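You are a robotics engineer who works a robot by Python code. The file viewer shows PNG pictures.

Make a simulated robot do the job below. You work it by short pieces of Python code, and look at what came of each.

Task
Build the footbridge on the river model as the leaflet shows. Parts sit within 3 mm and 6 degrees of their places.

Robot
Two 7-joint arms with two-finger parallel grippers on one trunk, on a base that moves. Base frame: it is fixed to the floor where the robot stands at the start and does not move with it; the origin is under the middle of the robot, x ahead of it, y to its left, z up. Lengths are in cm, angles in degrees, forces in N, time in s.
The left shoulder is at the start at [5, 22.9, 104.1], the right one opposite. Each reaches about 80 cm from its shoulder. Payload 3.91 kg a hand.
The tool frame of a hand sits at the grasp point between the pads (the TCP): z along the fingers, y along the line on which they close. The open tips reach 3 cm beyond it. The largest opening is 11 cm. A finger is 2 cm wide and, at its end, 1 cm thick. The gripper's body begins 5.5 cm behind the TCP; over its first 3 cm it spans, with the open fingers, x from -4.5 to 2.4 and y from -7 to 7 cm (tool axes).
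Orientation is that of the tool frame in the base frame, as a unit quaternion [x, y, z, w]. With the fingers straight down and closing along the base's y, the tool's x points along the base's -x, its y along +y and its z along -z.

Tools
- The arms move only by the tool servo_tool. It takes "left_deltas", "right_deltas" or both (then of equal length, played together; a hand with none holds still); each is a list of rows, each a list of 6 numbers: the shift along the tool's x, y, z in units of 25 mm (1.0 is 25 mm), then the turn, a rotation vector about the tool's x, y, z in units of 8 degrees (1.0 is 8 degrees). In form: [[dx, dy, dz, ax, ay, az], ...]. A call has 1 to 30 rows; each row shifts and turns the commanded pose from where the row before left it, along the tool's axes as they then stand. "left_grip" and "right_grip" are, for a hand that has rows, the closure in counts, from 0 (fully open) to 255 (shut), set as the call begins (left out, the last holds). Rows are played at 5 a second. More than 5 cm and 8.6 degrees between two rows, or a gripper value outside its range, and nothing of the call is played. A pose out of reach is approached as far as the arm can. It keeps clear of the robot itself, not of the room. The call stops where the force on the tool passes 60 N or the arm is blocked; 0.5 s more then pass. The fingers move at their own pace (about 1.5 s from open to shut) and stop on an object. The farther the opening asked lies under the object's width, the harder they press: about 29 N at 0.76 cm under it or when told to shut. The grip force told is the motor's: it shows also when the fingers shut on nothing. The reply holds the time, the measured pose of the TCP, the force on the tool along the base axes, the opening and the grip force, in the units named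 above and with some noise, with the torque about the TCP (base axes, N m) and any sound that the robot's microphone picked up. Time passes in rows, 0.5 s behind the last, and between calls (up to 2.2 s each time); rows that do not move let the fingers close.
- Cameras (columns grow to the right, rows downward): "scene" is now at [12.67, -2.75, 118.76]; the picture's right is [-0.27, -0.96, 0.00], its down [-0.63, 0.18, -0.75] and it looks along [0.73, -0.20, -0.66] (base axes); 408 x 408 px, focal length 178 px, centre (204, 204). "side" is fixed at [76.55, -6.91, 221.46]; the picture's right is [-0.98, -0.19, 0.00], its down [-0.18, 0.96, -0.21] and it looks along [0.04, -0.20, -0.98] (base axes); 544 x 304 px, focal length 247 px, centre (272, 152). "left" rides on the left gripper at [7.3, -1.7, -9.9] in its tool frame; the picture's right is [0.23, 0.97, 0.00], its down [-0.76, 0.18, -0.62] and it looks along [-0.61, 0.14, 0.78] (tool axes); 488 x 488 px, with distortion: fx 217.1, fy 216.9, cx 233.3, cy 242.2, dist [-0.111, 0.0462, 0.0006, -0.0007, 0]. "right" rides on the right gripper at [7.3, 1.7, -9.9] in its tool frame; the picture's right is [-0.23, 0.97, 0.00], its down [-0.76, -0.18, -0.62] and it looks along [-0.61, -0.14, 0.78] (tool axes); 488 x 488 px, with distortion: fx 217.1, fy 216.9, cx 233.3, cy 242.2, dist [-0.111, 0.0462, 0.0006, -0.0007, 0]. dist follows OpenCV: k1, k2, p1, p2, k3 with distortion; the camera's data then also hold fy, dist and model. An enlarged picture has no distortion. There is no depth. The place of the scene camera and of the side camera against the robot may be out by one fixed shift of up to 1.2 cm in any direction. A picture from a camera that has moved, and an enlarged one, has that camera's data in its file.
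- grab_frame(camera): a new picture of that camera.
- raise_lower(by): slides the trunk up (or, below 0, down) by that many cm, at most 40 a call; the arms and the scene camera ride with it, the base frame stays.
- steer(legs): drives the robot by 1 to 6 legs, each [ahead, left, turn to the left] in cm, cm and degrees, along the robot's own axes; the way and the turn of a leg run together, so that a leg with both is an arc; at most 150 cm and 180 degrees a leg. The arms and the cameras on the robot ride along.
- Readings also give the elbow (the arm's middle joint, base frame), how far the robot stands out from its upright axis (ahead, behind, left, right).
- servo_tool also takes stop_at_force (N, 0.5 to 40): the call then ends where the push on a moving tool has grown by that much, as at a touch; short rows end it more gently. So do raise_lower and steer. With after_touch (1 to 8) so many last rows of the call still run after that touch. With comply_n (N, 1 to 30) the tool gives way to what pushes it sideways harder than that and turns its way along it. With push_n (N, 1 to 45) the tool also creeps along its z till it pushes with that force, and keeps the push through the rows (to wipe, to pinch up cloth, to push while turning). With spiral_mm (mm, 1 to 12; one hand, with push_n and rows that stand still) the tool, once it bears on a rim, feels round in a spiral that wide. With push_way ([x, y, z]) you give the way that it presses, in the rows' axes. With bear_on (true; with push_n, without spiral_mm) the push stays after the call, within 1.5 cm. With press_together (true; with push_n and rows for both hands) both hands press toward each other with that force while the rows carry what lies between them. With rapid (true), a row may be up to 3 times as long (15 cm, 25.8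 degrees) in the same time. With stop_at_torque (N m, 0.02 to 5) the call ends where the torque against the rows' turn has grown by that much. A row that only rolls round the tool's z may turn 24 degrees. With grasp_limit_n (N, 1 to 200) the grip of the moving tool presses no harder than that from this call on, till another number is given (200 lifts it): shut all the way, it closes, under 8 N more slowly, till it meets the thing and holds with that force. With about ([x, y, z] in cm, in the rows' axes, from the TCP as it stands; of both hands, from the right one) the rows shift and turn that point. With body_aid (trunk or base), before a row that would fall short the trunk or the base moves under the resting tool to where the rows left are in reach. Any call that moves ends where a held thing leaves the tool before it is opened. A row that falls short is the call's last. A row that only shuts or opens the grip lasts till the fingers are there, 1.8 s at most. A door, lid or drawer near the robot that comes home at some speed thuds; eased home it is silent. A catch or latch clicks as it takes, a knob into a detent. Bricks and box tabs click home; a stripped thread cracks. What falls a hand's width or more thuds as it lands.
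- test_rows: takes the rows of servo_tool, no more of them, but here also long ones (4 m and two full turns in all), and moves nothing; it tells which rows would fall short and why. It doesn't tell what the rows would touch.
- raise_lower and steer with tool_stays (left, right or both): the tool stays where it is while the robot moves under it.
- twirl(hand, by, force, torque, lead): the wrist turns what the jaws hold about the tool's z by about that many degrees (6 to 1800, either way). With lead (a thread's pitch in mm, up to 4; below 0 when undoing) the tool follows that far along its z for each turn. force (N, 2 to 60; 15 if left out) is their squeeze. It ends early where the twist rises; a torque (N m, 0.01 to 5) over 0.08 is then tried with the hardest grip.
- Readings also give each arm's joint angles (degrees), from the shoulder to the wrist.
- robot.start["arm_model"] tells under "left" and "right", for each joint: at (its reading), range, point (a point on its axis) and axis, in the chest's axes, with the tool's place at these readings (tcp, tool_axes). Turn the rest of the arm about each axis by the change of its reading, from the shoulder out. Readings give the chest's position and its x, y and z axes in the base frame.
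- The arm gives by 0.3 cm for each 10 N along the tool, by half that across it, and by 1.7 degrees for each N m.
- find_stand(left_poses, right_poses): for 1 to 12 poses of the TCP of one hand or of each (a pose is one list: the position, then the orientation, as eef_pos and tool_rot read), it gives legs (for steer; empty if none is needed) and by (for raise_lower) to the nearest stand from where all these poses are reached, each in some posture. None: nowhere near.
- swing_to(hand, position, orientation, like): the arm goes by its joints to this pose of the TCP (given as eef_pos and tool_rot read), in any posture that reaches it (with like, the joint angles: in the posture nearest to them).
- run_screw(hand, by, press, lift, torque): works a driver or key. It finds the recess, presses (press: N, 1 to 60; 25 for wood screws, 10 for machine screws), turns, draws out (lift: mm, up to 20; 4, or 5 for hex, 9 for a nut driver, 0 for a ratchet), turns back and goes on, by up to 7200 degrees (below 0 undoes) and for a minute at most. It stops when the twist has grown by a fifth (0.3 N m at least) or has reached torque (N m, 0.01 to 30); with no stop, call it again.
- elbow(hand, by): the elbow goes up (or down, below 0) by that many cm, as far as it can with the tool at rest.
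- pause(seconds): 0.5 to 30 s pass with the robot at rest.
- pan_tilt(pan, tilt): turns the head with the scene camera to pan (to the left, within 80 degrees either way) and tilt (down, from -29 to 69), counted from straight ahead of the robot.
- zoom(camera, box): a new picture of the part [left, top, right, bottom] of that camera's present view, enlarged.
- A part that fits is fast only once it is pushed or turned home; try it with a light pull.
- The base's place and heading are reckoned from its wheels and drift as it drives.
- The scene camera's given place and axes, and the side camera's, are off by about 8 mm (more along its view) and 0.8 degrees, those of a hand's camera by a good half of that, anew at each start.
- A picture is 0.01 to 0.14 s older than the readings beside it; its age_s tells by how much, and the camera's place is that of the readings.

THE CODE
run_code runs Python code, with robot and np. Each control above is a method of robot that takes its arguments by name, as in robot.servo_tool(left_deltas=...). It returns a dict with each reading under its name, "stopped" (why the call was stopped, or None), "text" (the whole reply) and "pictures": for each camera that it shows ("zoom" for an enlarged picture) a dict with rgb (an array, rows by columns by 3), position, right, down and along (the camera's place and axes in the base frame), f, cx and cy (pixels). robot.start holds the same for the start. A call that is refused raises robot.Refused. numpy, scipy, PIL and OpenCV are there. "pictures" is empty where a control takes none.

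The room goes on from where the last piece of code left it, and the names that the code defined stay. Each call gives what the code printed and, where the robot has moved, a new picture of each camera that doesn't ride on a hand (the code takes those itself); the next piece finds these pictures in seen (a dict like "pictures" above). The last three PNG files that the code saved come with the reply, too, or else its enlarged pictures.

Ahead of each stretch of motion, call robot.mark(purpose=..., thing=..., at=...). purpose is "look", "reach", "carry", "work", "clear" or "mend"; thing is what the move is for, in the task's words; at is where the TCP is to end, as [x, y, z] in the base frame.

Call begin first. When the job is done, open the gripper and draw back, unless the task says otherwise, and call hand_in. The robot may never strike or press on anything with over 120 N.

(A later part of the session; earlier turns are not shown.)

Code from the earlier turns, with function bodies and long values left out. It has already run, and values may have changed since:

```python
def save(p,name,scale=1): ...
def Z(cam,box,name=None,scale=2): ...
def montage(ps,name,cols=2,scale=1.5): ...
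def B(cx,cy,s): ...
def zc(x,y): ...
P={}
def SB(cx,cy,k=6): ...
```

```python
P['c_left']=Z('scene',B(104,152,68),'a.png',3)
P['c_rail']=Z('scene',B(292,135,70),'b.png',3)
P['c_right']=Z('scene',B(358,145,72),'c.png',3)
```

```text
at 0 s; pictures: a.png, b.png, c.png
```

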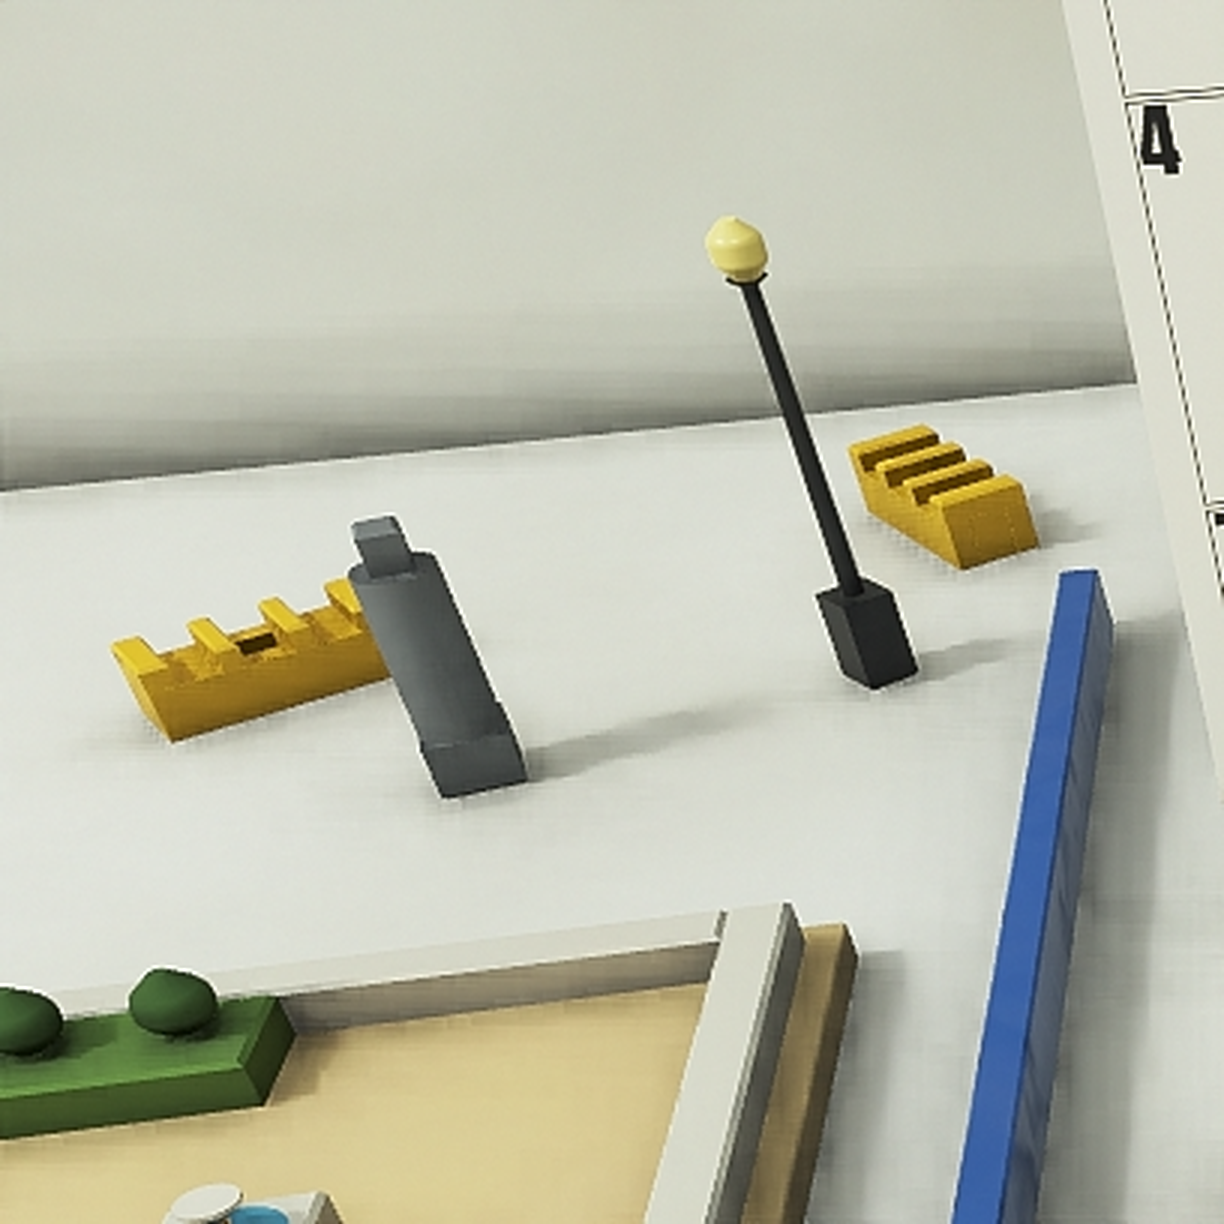

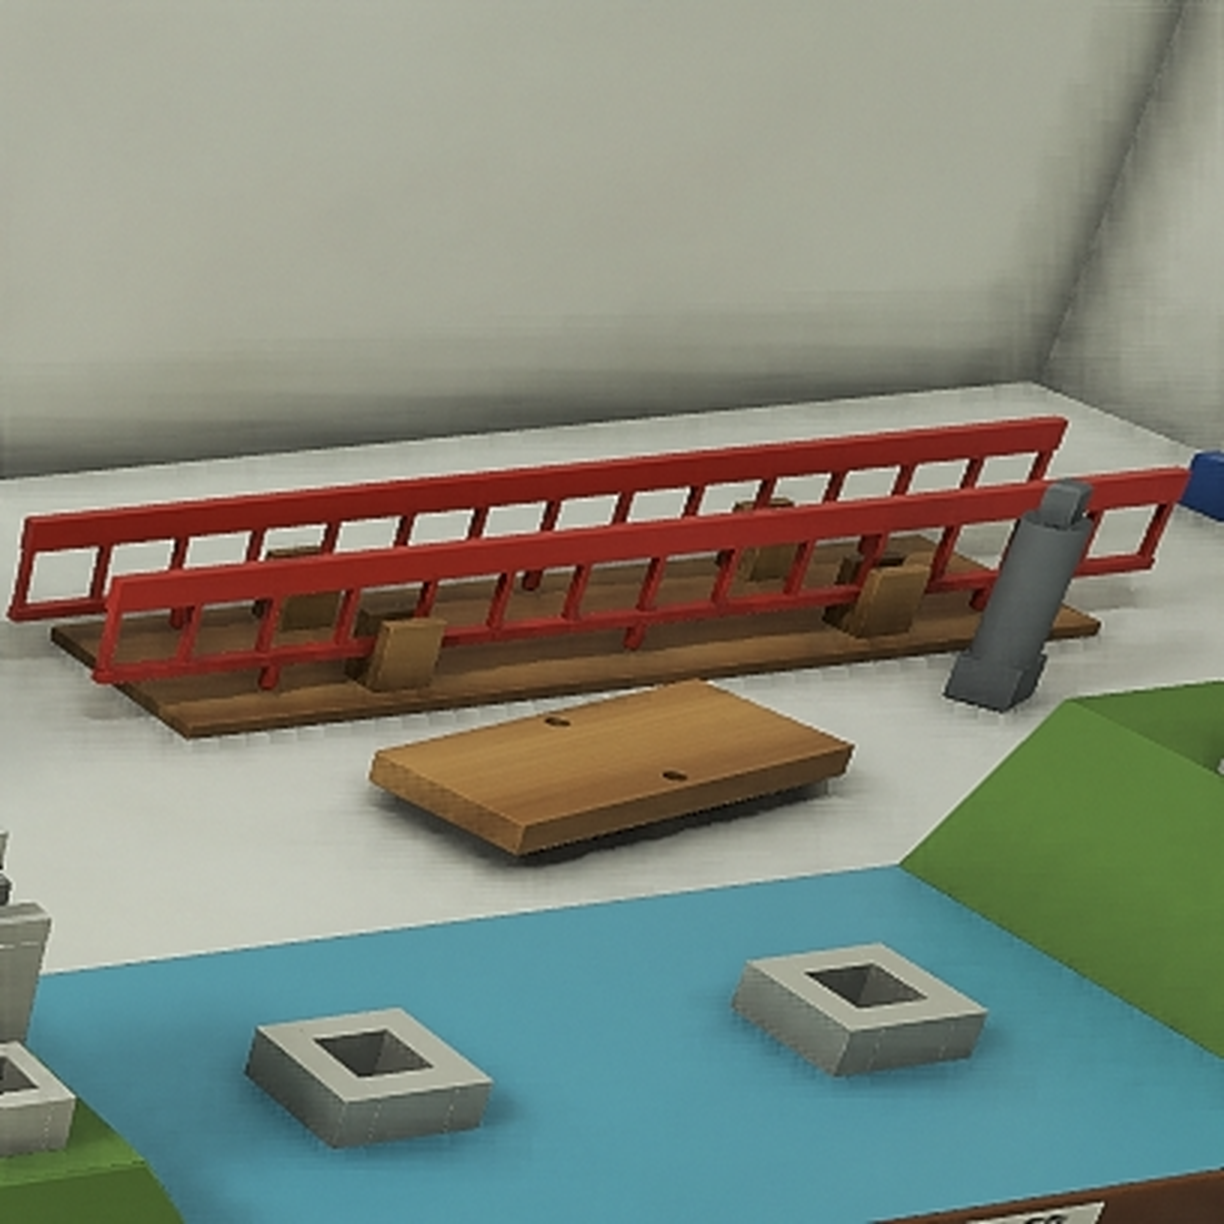

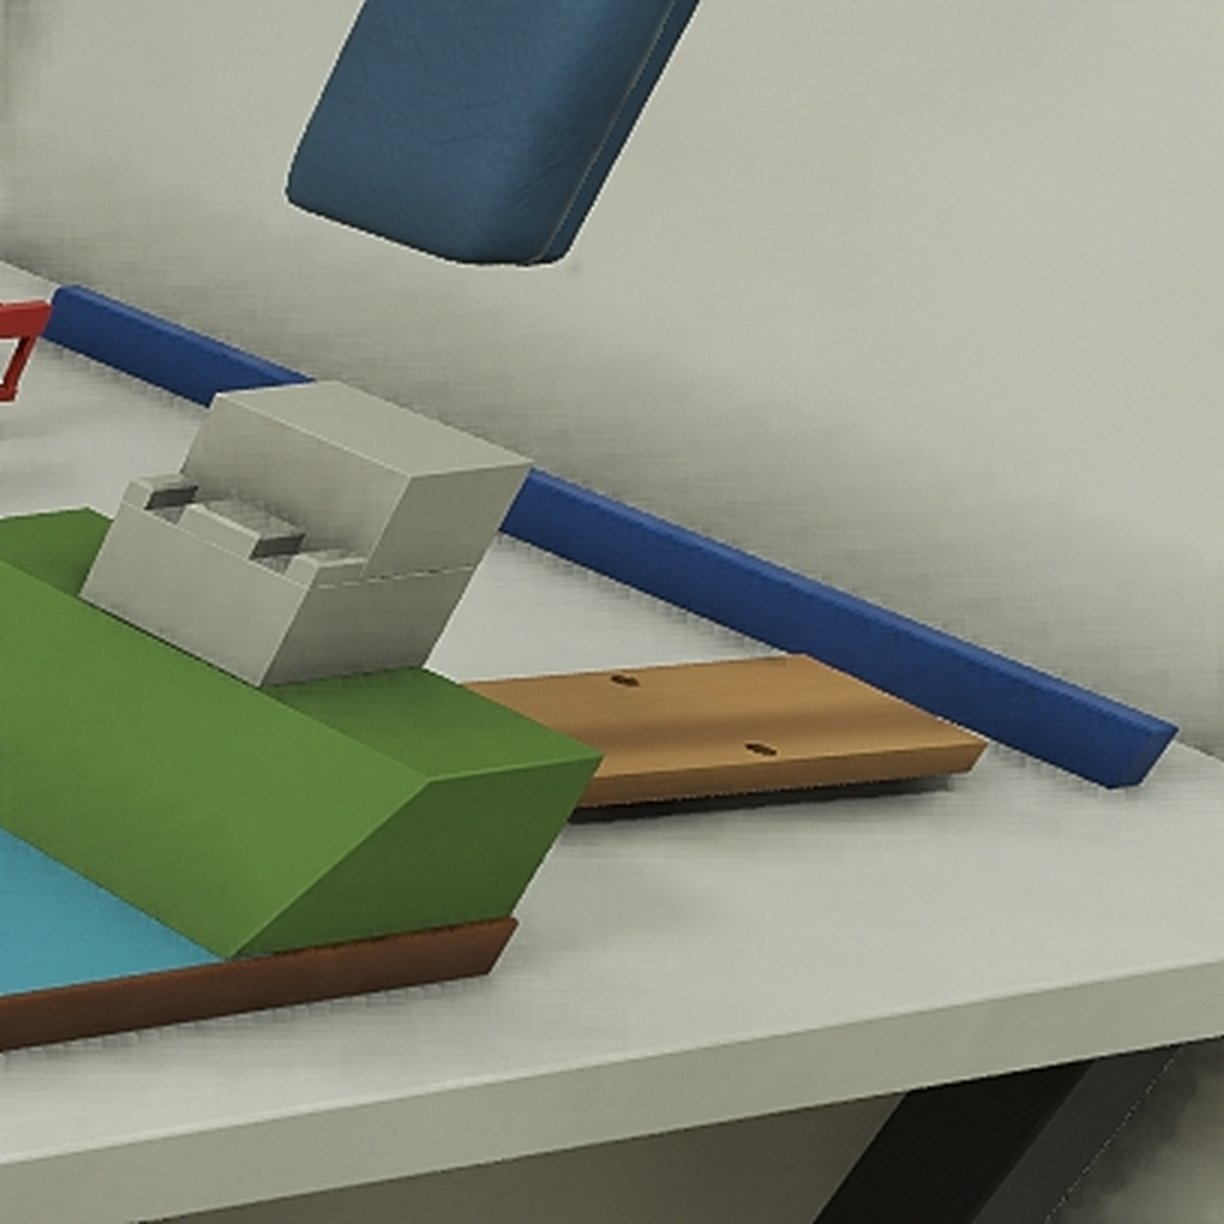

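```python
from scipy.spatial.transform import Rotation as Rot
from scipy.optimize import least_squares
np.set_printoptions(precision=2,suppress=True,linewidth=160)
def ray(p,u,v,s=1):
    u=u/s;v=v/s
    d=np.array(p['right'])*(u-p['cx'])/p['f']+np.array(p['down'])*(v-p['cy'])/p['f']+np.array(p['along'])
    return np.array(p['position'],float),d/np.linalg.norm(d)
def tri(rays):
    A=np.zeros((3,3));b=np.zeros(3)
    for o,d in rays:
        M=np.eye(3)-np.outer(d,d);A+=M;b+=M@o
    x=np.linalg.solve(A,b)
    return x,[round(float(np.linalg.norm(np.cross(x-o,d))),2) for o,d in rays]
def onz(r,z):
    o,d=r;return o+d*(z-o[2])/d[2]
SC={'s1':2.5,'s2':2.5,'s3':2.5,'s4':2.5,'s5':2.5,'s6':2.5,'c_left':3,'c_rail':3,'c_right':3,'c_modelL':2.5,'c_modelR':2.5}
def R_(k,u,v): return ray(P[k],u,v,SC[k])
pairs={
'sockL_nl':[('s2',821,288),('c_modelL',728,571)],
'sockL_nr':[('s2',839,192),('c_modelL',858,553)],
'sockR_nl':[('s1',809,645),('c_modelR',162,660)],
'base_nl_bot':[('s2',911,705),('c_modelL',325,859)],
'abR_top_nl':[('s1',928,204),('c_modelR',767,331)],
'abL_top_nr':[('s2',816,518),('c_modelL',440,340)],
'lampsock_nl':[('s2',910,624),('c_modelL',404,580)],
'boardM_hole_n':[('s1',418,394),('c_rail',675,775)],
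'boardR_hole_n':[('s3',1132,466),('c_right',761,749)],
'pierR_top':[('s3',533,494),('c_rail',1070,484)],
'pierL_top':[('s4',467,537),('c_left',375,526)],
'lamp_ball':[('s4',405,256),('c_left',736,248)],
'cap1_hole':[('s4',272,651),('c_left',254,642)],
'girL_far':[('s4',464,56),('c_left',1078,572)],
'girR_near':[('s3',1228,233),('c_right',1163,728)],
'girR_far':[('s3',305,79),('c_right',68,288)],
'railN_r':[('s3',454,284),('c_rail',1185,469)],
'railF_r':[('s3',323,261),('c_rail',1063,418)],
}
for k,v in pairs.items():
    print(k,*tri([R_(*a) for a in v]))
for h in ['left','right']:
    p=robot.grab_frame(camera=h)['pictures'][h];P['h0'+h]=p;save(p,h+'.png',2);print({k:v for k,v in p.items() if k!='rgb'})
```

```text
sockL_nl [ 68.74 -50.21  83.17] [0.31, 0.31]
sockL_nr [ 68.67 -54.24  83.17] [0.26, 0.26]
sockR_nl [ 68.52 -64.31  83.16] [0.22, 0.22]
base_nl_bot [ 62.39 -35.19  80.49] [0.28, 0.28]
abR_top_nl [ 67.41 -79.38  91.48] [0.18, 0.18]
abL_top_nr [ 67.96 -39.08  91.45] [0.29, 0.29]
lampsock_nl [ 63.65 -36.71  87.5 ] [0.34, 0.34]
boardM_hole_n [ 85.71 -72.58  81.88] [0.18, 0.18]
boardR_hole_n [ 67.77 -98.14  81.91] [0.13, 0.13]
pierR_top [ 91.52 -89.14  86.91] [0.13, 0.13]
pierL_top [97.28 24.12 86.81] [0.09, 0.09]
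lamp_ball [100.63  14.89  91.39] [0.09, 0.09]
cap1_hole [103.97  30.22  81.6 ] [0.06, 0.06]
girL_far [101.89   9.4   81.89] [0.12, 0.12]
girR_near [  65.44 -109.6    82.11] [0.1, 0.1]
girR_far [ 105.26 -109.76   81.91] [0.05, 0.05]
railN_r [ 96.7  -99.26  84.89] [0.06, 0.06]
railF_r [102.22 -99.29  84.9 ] [0.07, 0.07]
{'position': array([ 38.9 ,  -3.72, 125.2 ]), 'right': array([-0.23,  0.97, -0.  ]), 'down': array([0.76, 0.18, 0.62]), 'along': array([ 0.61,  0.14, -0.78]), 'f': 217.1, 'cx': 233.3, 'cy': 242.2, 'fy': 216.9, 'dist': array([-0.11,  0.05,  0.  , -0.  ,  0.  ]), 'model': 'radial', 'age_s': 0.047}
{'position': array([ 25.26, -33.41, 123.61]), 'right': array([ 0.23,  0.97, -0.  ]), 'down': array([ 0.76, -0.18,  0.62]), 'along': array([ 0.61, -0.14, -0.78]), 'f': 217.1, 'cx': 233.3, 'cy': 242.2, 'fy': 216.9, 'dist': array([-0.11,  0.05,  0.  , -0.  ,  0.  ]), 'model': 'radial', 'age_s': 0.041}
at 0 s; pictures: left.png, right.png
```

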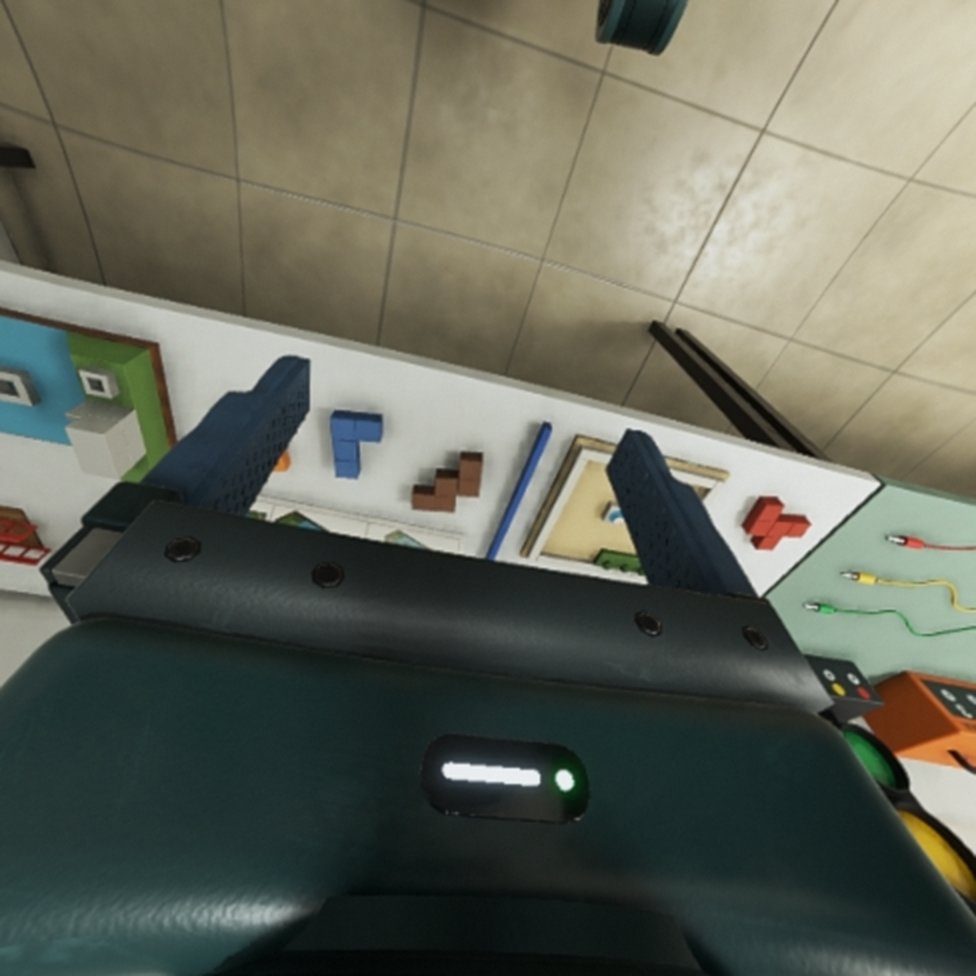

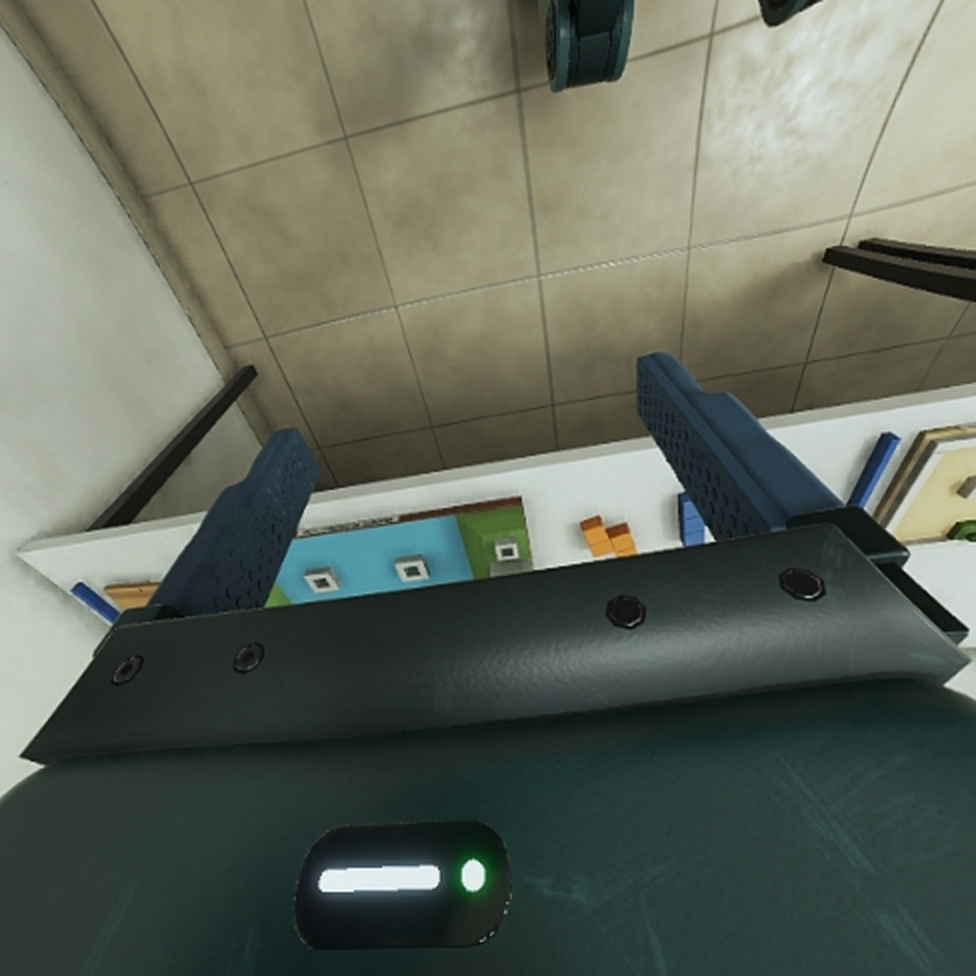

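```python
P['s_robot']=Z('side',[290,110,544,304],'a.png',2.5)
P['s_corner']=Z('side',[220,0,380,110],'b.png',2.5)
p=robot.grab_frame(camera='scene')['pictures']['scene'];P['c0']=p;save(p,'c.png',3)
SC.update(s_robot=2.5,s_corner=2.5,c0=3)
for k,u,v in [('s3',300,2),('s3',1358,186),('s1',1182,0),('s2',1008,758),('s6',1225,758),('s5',282,0),('s5',85,758)]:
    print(k,onz(R_(k,u,v),80.3))
print(robot.start['text'])
```

```text
s3 [ 106.53 -114.68   80.3 ]
s3 [  60.07 -114.32   80.3 ]
s1 [ 57.44 -97.    80.3 ]
s2 [ 58.24 -34.14  80.3 ]
s6 [58.93 15.85 80.3 ]
s5 [119.64 -59.19  80.3 ]
s5 [119.92 -27.23  80.3 ]
t: 0.0
left_eef_pos: [46.26, -2.04, 115.54]
left_tool_rot: [0.0, 1.0, 0.0, 0.0]
left_ft_force: [-0.1, -0.6, 0.8]
left_wrist_torque: [-0.01, 0.02, 0.01]
left_finger_gap: 10.99
left_gripper_force: 0.0
left_joint angles: [122.5, -1.5, -81.7, 50.4, -67.6, 115.2, -120.7]
left_elbow: [31.38, 20.05, 120.89]
right_eef_pos: [32.73, -35.13, 113.52]
right_tool_rot: [0.0, 1.0, 0.0, 0.0]
right_ft_force: [0.4, -0.5, 1.0]
right_wrist_torque: [-0.02, 0.0, -0.05]
right_finger_gap: 11.01
right_gripper_force: 0.2
right_joint angles: [-3.1, 123.7, 34.6, 101.8, -48.6, 107.8, -149.8]
right_elbow: [7.76, -47.97, 122.61]
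trunk travel left (down, up): [-26.1, 24.2]
robot x, y, heading: [0.05, 0.17, -0.2]
stands out: [50.9, 29.5, 29.5, 55.4]
chest position: [-0.01, 0.07, 104.08]
chest axes: [[1.0, 0.0, 0.0], [0.0, 1.0, 0.0], [0.0, 0.0, 1.0]]
head pan, tilt: [-15.8, 41.0]
at 0 s; pictures: a.png, b.png, c.png
```

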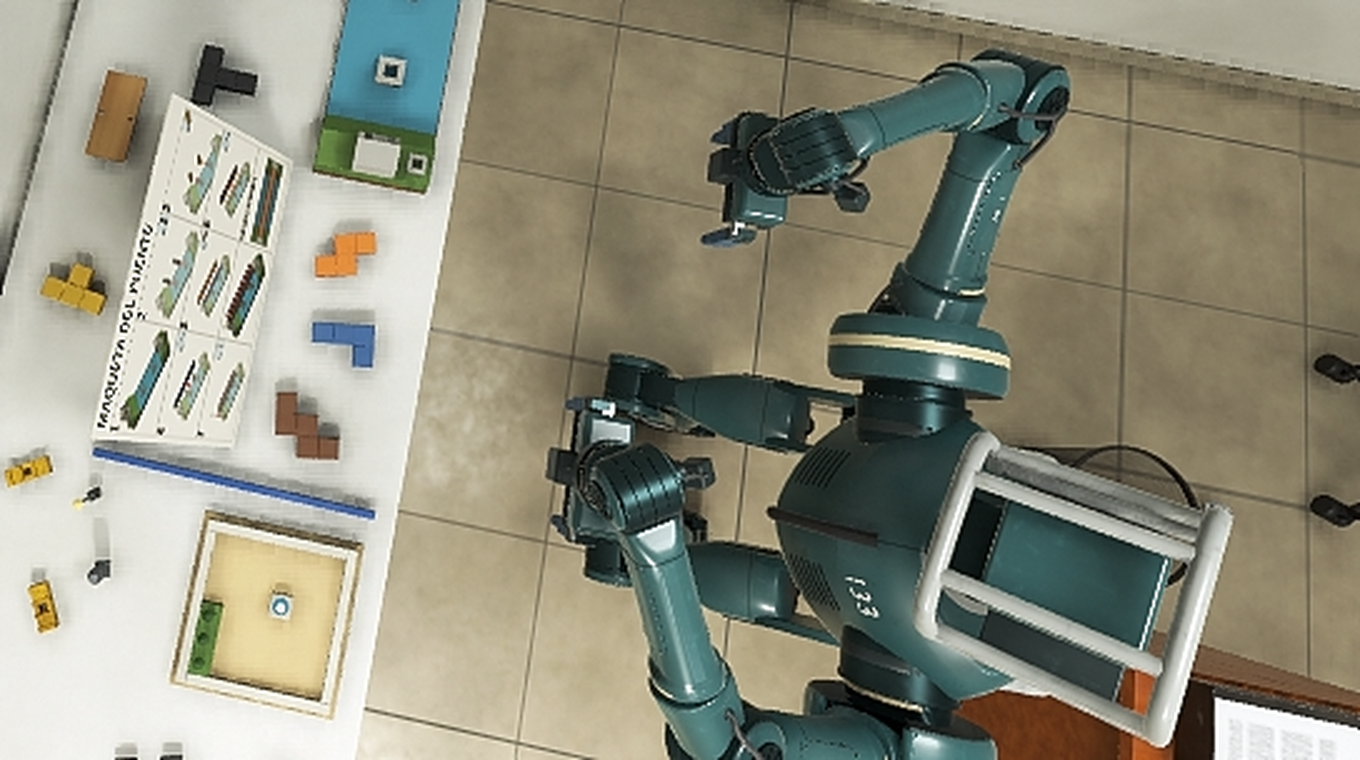

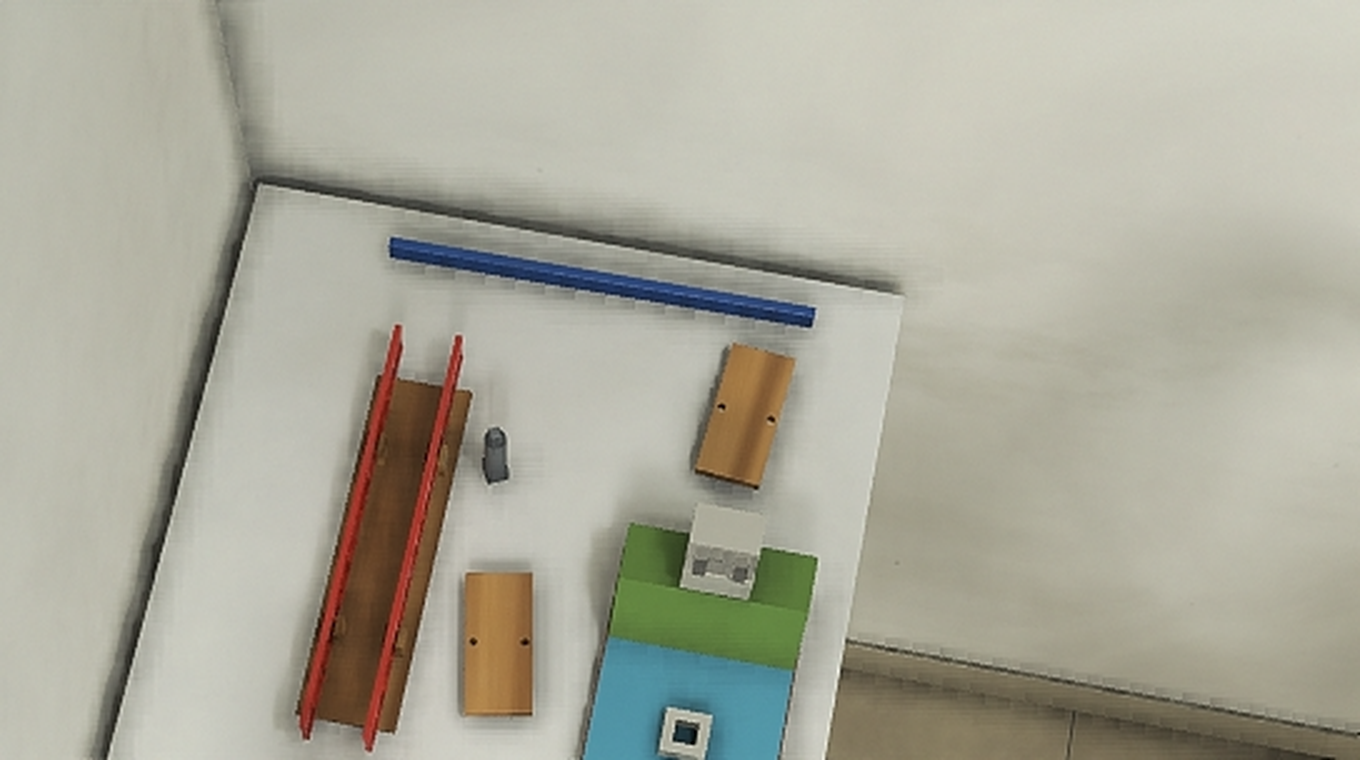

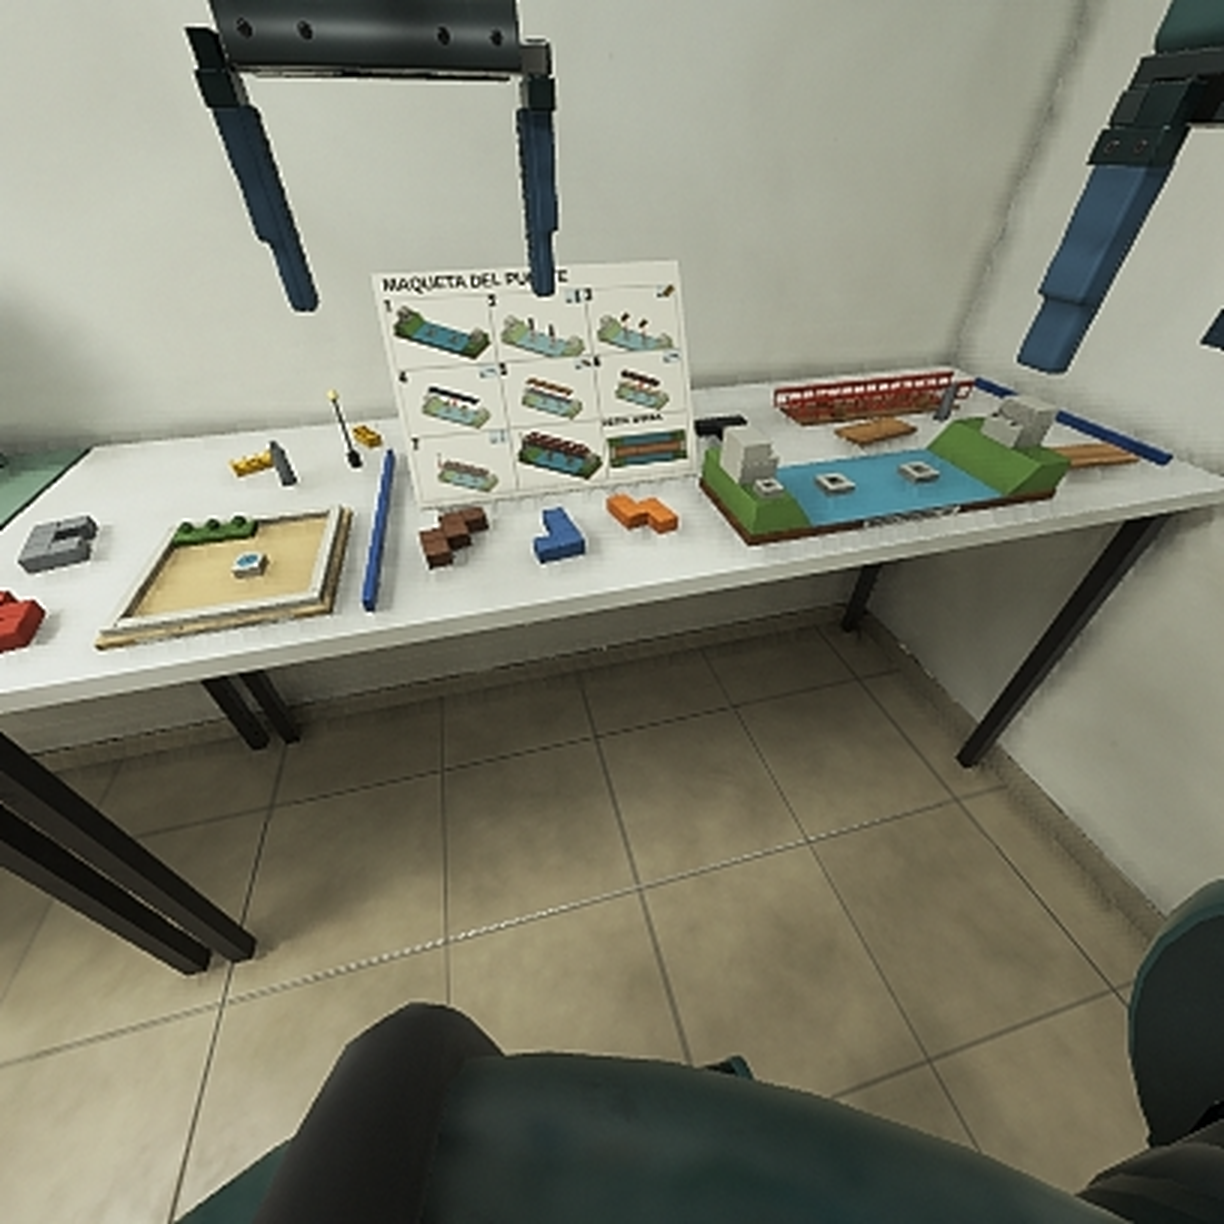

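```python
print('wall',onz(R_('s_corner',845,668),0),onz(R_('s_corner',1250,742),0),onz(R_('c0',1150,945),0),onz(R_('c0',900,675),0), onz(R_('s3',700,47),80.3))
print('backwall',onz(R_('c0',445,697),0))
print('legs',onz(R_('c0',965,765),0),onz(R_('c0',245,960),0))
print('leaflet TL',tri([R_('s6',80,288),R_('c0',371,274)]),'TR',tri([R_('s5',615,436),R_('c0',678,260)]))
print('leaflet BL',onz(R_('s6',625,322),80.5),'BR',onz(R_('s5',1080,692),80.5))
for z in (0,45,75):print('furniture',z,onz(R_('s_robot',1155,632),z),onz(R_('s_robot',1358,690),z),onz(R_('s_robot',955,710),z))
def pl(name,k,pts,z):
    X=np.array([onz(R_(k,*q),z) for q in pts]);print(name,'c',X.mean(0));
    for i in range(len(X)):
        d=X[(i+1)%len(X)]-X[i];print('   ',X[i],'len %.2f ang %.1f'%(np.linalg.norm(d),np.degrees(np.arctan2(d[1],d[0]))))
    return X
pl('sockR out','s1',[(726,535),(827,553),(809,645),(708,626)],83.15)
pl('sockR in','s1',[(746,561),(799,571),(790,619),(737,609)],83.15)
pl('sockL out','s2',[(738,174),(839,192),(821,288),(719,270)],83.15)
pl('sockL in','s2',[(758,200),(811,210),(802,261),(749,251)],83.15)
pl('lampsock out','s2',[(852,546),(922,558),(910,624),(839,613)],87.4)
pl('lampsock in','s2',[(865,563),(905,570),(897,609),(857,601)],87.4)
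pl('abR top','s1',[(793,90),(944,117),(928,204),(775,177)],91.45)
pl('abL top','s2',[(654,489),(816,518),(797,617),(635,587)],91.45)
pl('boardM','s1',[(290,243),(437,245),(434,547),(286,546)],81.9)
pl('boardM holes','s1',[(305,393),(418,394)],81.9)
pl('boardR','s3',[(1049,299),(1187,334),(1107,608),(967,572)],81.9)
pl('boardF','s5',[(372,348),(519,380),(433,700),(283,668)],81.9)
pl('cap1','s4',[(215,577),(281,556),(323,729),(257,750)],82.2)
pl('cap2','s4',[(122,128),(283,71),(300,137),(140,192)],82.2)
pl('girL','s6',[(91,327),(1170,573),(1166,600),(86,354)],82)
pl('pierL base','s4',[(474,471),(532,470),(532,530)],80.3)
pl('pierR base','s3',[(518,606),(563,594)],80.3)
pl('lamp','s4',[(437,210),(475,192),(490,230),(452,248)],82.4)
pl('rail left ends','s5',[(830,40),(690,15)],84.9)
pl('black T','s5',[(742,250),(815,264),(946,369),(930,438),(765,478),(691,463)],82.5)
```

```text
wall [  46.41 -115.86    0.  ] [ -10.05 -115.43    0.  ] [  18.74 -114.86   -0.  ] [  93.07 -114.81    0.  ] [  89.05 -115.74   80.3 ]
backwall [121.3   16.34   0.  ]
legs [  62.34 -110.34    0.  ] [64.44 56.56  0.  ]
leaflet TL (array([ 98.02,   5.11, 106.56]), [0.13, 0.13]) TR (array([ 97.68, -36.75, 106.63]), [0.14, 0.14])
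leaflet BL [83.03  5.11 80.5 ] BR [ 82.46 -36.97  80.5 ]
furniture 0 [-113.03   12.5     0.  ] [-154.94   16.03    0.  ] [-72.05  35.68   0.  ]
furniture 45 [-74.51   8.56  45.  ] [-107.9    11.37   45.  ] [-41.85  27.02  45.  ]
furniture 75 [-48.83   5.93  75.  ] [-76.54   8.26  75.  ] [-21.72  21.25  75.  ]
sockR out c [ 70.38 -66.51  83.15]
    [ 72.38 -68.48  83.15] len 4.07 ang 179.9
    [ 68.3  -68.48  83.15] len 3.97 ang 88.8
    [ 68.38 -64.51  83.15] len 4.06 ang -0.6
    [ 72.44 -64.55  83.15] len 3.93 ang -91.0
sockR in c [ 70.35 -66.5   83.15]
    [ 71.41 -67.54  83.15] len 2.14 ang 179.3
    [ 69.27 -67.52  83.15] len 2.07 ang 89.3
    [ 69.3  -65.45  83.15] len 2.13 ang -0.6
    [ 71.43 -65.47  83.15] len 2.07 ang -90.5
sockL out c [ 70.56 -52.48  83.15]
    [ 72.53 -54.46  83.15] len 4.00 ang -179.9
    [ 68.53 -54.47  83.15] len 3.98 ang 89.3
    [ 68.58 -50.5   83.15] len 4.01 ang 0.3
    [ 72.59 -50.48  83.15] len 3.99 ang -91.0
sockL in c [ 70.53 -52.5   83.15]
    [ 71.58 -53.56  83.15] len 2.10 ang 179.6
    [ 69.48 -53.55  83.15] len 2.11 ang 89.9
    [ 69.49 -51.44  83.15] len 2.09 ang -0.4
    [ 71.58 -51.45  83.15] len 2.11 ang -89.9
lampsock out c [ 64.78 -38.29  87.4 ]
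    [ 66.07 -39.56  87.4 ] len 2.62 ang -179.3
    [ 63.45 -39.59  87.4 ] len 2.55 ang 89.1
    [ 63.49 -37.05  87.4 ] len 2.64 ang 1.7
    [ 66.13 -36.97  87.4 ] len 2.59 ang -91.3
lampsock in c [ 64.77 -38.27  87.4 ]
    [ 65.49 -39.01  87.4 ] len 1.50 ang -179.4
    [ 63.99 -39.03  87.4 ] len 1.51 ang 87.9
    [ 64.05 -37.52  87.4 ] len 1.50 ang -0.9
    [ 65.55 -37.54  87.4 ] len 1.48 ang -92.3
abR top c [ 70.2  -81.42  91.45]
    [ 73.11 -83.3   91.45] len 5.88 ang 179.6
    [ 67.23 -83.26  91.45] len 3.71 ang 89.3
    [ 67.27 -79.55  91.45] len 5.92 ang -0.2
    [ 73.2  -79.57  91.45] len 3.73 ang -91.3
abL top c [ 70.81 -37.48  91.45]
    [ 73.74 -39.32  91.45] len 5.91 ang -179.7
    [ 67.82 -39.35  91.45] len 3.72 ang 88.9
    [ 67.89 -35.63  91.45] len 5.89 ang 0.0
    [ 73.78 -35.63  91.45] len 3.69 ang -90.7
boardM c [ 87.85 -72.31  81.9 ]
    [ 91.97 -78.3   81.9 ] len 6.01 ang -170.1
    [ 86.04 -79.33  81.9 ] len 13.18 ang 99.9
    [ 83.78 -66.34  81.9 ] len 5.94 ang 10.3
    [ 89.62 -65.28  81.9 ] len 13.23 ang -79.8
boardM holes c [ 87.87 -72.33  81.9 ]
    [ 90.12 -71.92  81.9 ] len 4.58 ang -169.8
    [ 85.61 -72.73  81.9 ] len 4.58 ang 10.2
boardR c [ 70.   -98.47  81.9 ]
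    [  72.31 -105.33   81.9 ] len 5.99 ang 174.8
    [  66.34 -104.78   81.9 ] len 13.24 ang 84.1
    [ 67.69 -91.62  81.9 ] len 5.98 ang -5.2
    [ 73.65 -92.16  81.9 ] len 13.24 ang -95.8
boardF c [109.57 -38.38  81.9 ]
    [112.32 -45.07  81.9 ] len 5.96 ang 178.1
    [106.36 -44.87  81.9 ] len 13.16 ang 88.0
    [106.82 -31.71  81.9 ] len 5.97 ang -1.5
    [112.78 -31.86  81.9 ] len 13.21 ang -92.0
cap1 c [103.95  30.08  82.2 ]
    [106.41  28.02  82.2 ] len 2.38 ang -152.4
    [104.3   26.92  82.2 ] len 5.92 ang 118.1
    [101.51  32.14  82.2 ] len 2.36 ang 27.4
    [103.6   33.23  82.2 ] len 5.91 ang -61.7
cap2 c [110.17  13.49  82.2 ]
    [113.36  13.96  82.2 ] len 6.02 ang -150.1
    [108.14  10.96  82.2 ] len 2.40 ang 118.6
    [107.    13.07  82.2 ] len 5.95 ang 29.3
    [112.18  15.98  82.2 ] len 2.33 ang -59.7
girL c [82.    9.76 82.  ]
    [101.91   8.76  82.  ] len 39.82 ang 178.5
    [62.11  9.81 82.  ] len 0.93 ang 90.9
    [62.09 10.74 82.  ] len 39.80 ang -1.5
    [101.88   9.71  82.  ] len 0.95 ang -87.7
pierL base c [97.06 23.69 80.3 ]
    [98.56 23.32 80.3 ] len 2.08 ang -168.3
    [96.53 22.9  80.3 ] len 2.02 ang 103.0
    [96.08 24.86 80.3 ] len 2.93 ang -31.8
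pierR base c [ 90.96 -88.52  80.3 ]
    [ 91.83 -88.08  80.3 ] len 1.96 ang -152.9
    [ 90.08 -88.97  80.3 ] len 1.96 ang 27.1
lamp c [100.53  14.71  82.4 ]
    [101.54  14.56  82.4 ] len 1.47 ang -144.5
    [100.35  13.7   82.4 ] len 1.42 ang 125.3
    [99.53 14.87 82.4 ] len 1.47 ang 35.5
    [100.72  15.72  82.4 ] len 1.42 ang -54.6
rail left ends c [ 99.58 -59.87  84.9 ]
    [ 96.78 -59.87  84.9 ] len 5.60 ang 0.0
    [102.38 -59.86  84.9 ] len 5.60 ang -180.0
black T c [ 94.91 -47.    82.5 ]
    [ 98.77 -51.54  82.5 ] len 2.94 ang 179.4
    [ 95.83 -51.51  82.5 ] len 6.74 ang 151.0
    [ 89.94 -48.25  82.5 ] len 2.86 ang 88.6
    [ 90.   -45.39  82.5 ] len 6.59 ang 24.9
    [ 95.98 -42.61  82.5 ] len 2.95 ang -1.1
    [ 98.93 -42.67  82.5 ] len 8.88 ang -91.0
at 0 s; pictures: none, as the robot has not moved
```

```python
AM=robot.start['arm_model']
def fk(h,q):
    m=AM[h];Rm=np.eye(3);t=np.zeros(3);pts=[];axs=[]
    for i in range(7):
        p=np.array(m['point'][i]);a=np.array(m['axis'][i]);a=a/np.linalg.norm(a)
        pts.append(Rm@p+t);axs.append(Rm@a)
        th=np.radians(q[i]-m['at'][i]);K=np.array([[0,-a[2],a[1]],[a[2],0,-a[0]],[-a[1],a[0],0]])
        Ri=np.eye(3)+np.sin(th)*K+(1-np.cos(th))*K@K
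        t=Rm@(p-Ri@p)+t;Rm=Rm@Ri
    return Rm@np.array(m['tcp'])+t,Rm@np.array(m['tool_axes']).T,np.array(pts),np.array(axs)
for h in AM:
    print(h,fk(h,np.zeros(7))[:3])
def Rz(a):return Rot.from_euler('z',a,degrees=True).as_matrix()
def Ry(a):return Rot.from_euler('y',a,degrees=True).as_matrix()
def Rx(a):return Rot.from_euler('x',a,degrees=True).as_matrix()
R0=np.diag([-1.,1,-1])
def TR(yaw,tilt=0): # tilt>0: fingers point outward (toward yaw direction)
    return Rz(yaw)@Ry(-tilt)@R0
def Q(R):return Rot.from_matrix(R).as_quat().tolist()
print(TR(0,30)[:,2])
def fs(**k):
    try:
        r=robot.find_stand(**k);print({a:b for a,b in r.items() if a not in('pictures',)} if r else r)
    except Exception as e: print('ERR',e)
fs(right_poses=[[109.6,-38.4,84]+Q(TR(90))])
fs(left_poses=[[109.6,-38.4,84]+Q(TR(90))])
fs(left_poses=[[110,13.5,84]+Q(TR(30))])
fs(right_poses=[[85,-109.7,84]+Q(TR(0)),[102.3,-79.6,87]+Q(TR(90)),[70,-59.5,95]+Q(TR(90))])
for nm,uv,zs in [('wheel',(608,380),(10,)),('chestfront',(768,512),(95,104,110)),('thigh',(805,410),(30,40,50)),('back',(1232,512),(125,135,140))]:
    print(nm,[onz(R_('s_robot',*uv),z) for z in zs])
P['s_robot2']=Z('side',[335,175,475,304],'a.png',2.5)
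P['s_hand']=Z('side',SB(400,152),'b.png',2.5)
P['c_hand']=Z('scene',[55,0,195,110],'c.png',2.5)
SC.update(s_robot2=2.5,s_hand=2.5,c_hand=2.5)
```

```text
left (array([  4.99,  22.9 , -80.  ]), array([[-1., -0., -0.],
       [-0.,  1.,  0.],
       [ 0.,  0., -1.]]), array([[  5.  ,  16.46,   0.  ],
       [  5.  ,  22.9 ,   0.  ],
       [  5.  ,  22.9 ,  -9.3 ],
       [  6.99,  22.9 , -31.  ],
       [  4.99,  22.9 , -40.6 ],
       [  4.98,  22.89, -61.  ],
       [  4.98,  22.9 , -66.5 ]]))
right (array([  5.01, -22.89, -80.  ]), array([[-1., -0.,  0.],
       [-0.,  1., -0.],
       [-0., -0., -1.]]), array([[  5.  , -16.46,   0.  ],
       [  5.  , -22.9 ,   0.  ],
       [  5.  , -22.9 ,  -9.3 ],
       [  7.  , -22.9 , -31.  ],
       [  5.  , -22.9 , -40.6 ],
       [  5.  , -22.9 , -61.  ],
       [  5.01, -22.9 , -66.5 ]]))
[ 0.5   0.   -0.87]
{'stopped': None, 'text': 'legs: [[37.5, -30.0, 0.0], [0.0, 0.0, 60.0]]\nby: 0.0', 'legs': [[37.5, -30.0, 0.0], [0.0, 0.0, 60.0]], 'by': 0.0}
{'stopped': None, 'text': 'legs: [[37.5, -45.0, 0.0], [0.0, 0.0, -60.0]]\nby: 0.0', 'legs': [[37.5, -45.0, 0.0], [0.0, 0.0, -60.0]], 'by': 0.0}
{'stopped': None, 'text': 'legs: [[37.5, 7.5, 0.0], [0.0, 0.0, -60.0]]\nby: 0.0', 'legs': [[37.5, 7.5, 0.0], [0.0, 0.0, -60.0]], 'by': 0.0}
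{'stopped': None, 'text': 'legs: [[45.0, -52.5, 0.0]]\nby: 0.0', 'legs': [[45.0, -52.5, 0.0]], 'by': 0.0}
wheel [array([ 10.44, -17.29,  10.  ])]
chestfront [array([15.57, -0.91, 95.  ]), array([ 19.91,  -1.33, 104.  ]), array([ 22.8 ,  -1.62, 110.  ])]
thigh [array([-21.14, -17.77,  30.  ]), array([-16.04, -17.2 ,  40.  ]), array([-10.93, -16.64,  50.  ])]
back [array([-13.13, -10.53, 125.  ]), array([ -3.84, -10.16, 135.  ]), array([  0.81,  -9.97, 140.  ])]
at 0 s; pictures: scene, side, a.png, b.png, c.png
```

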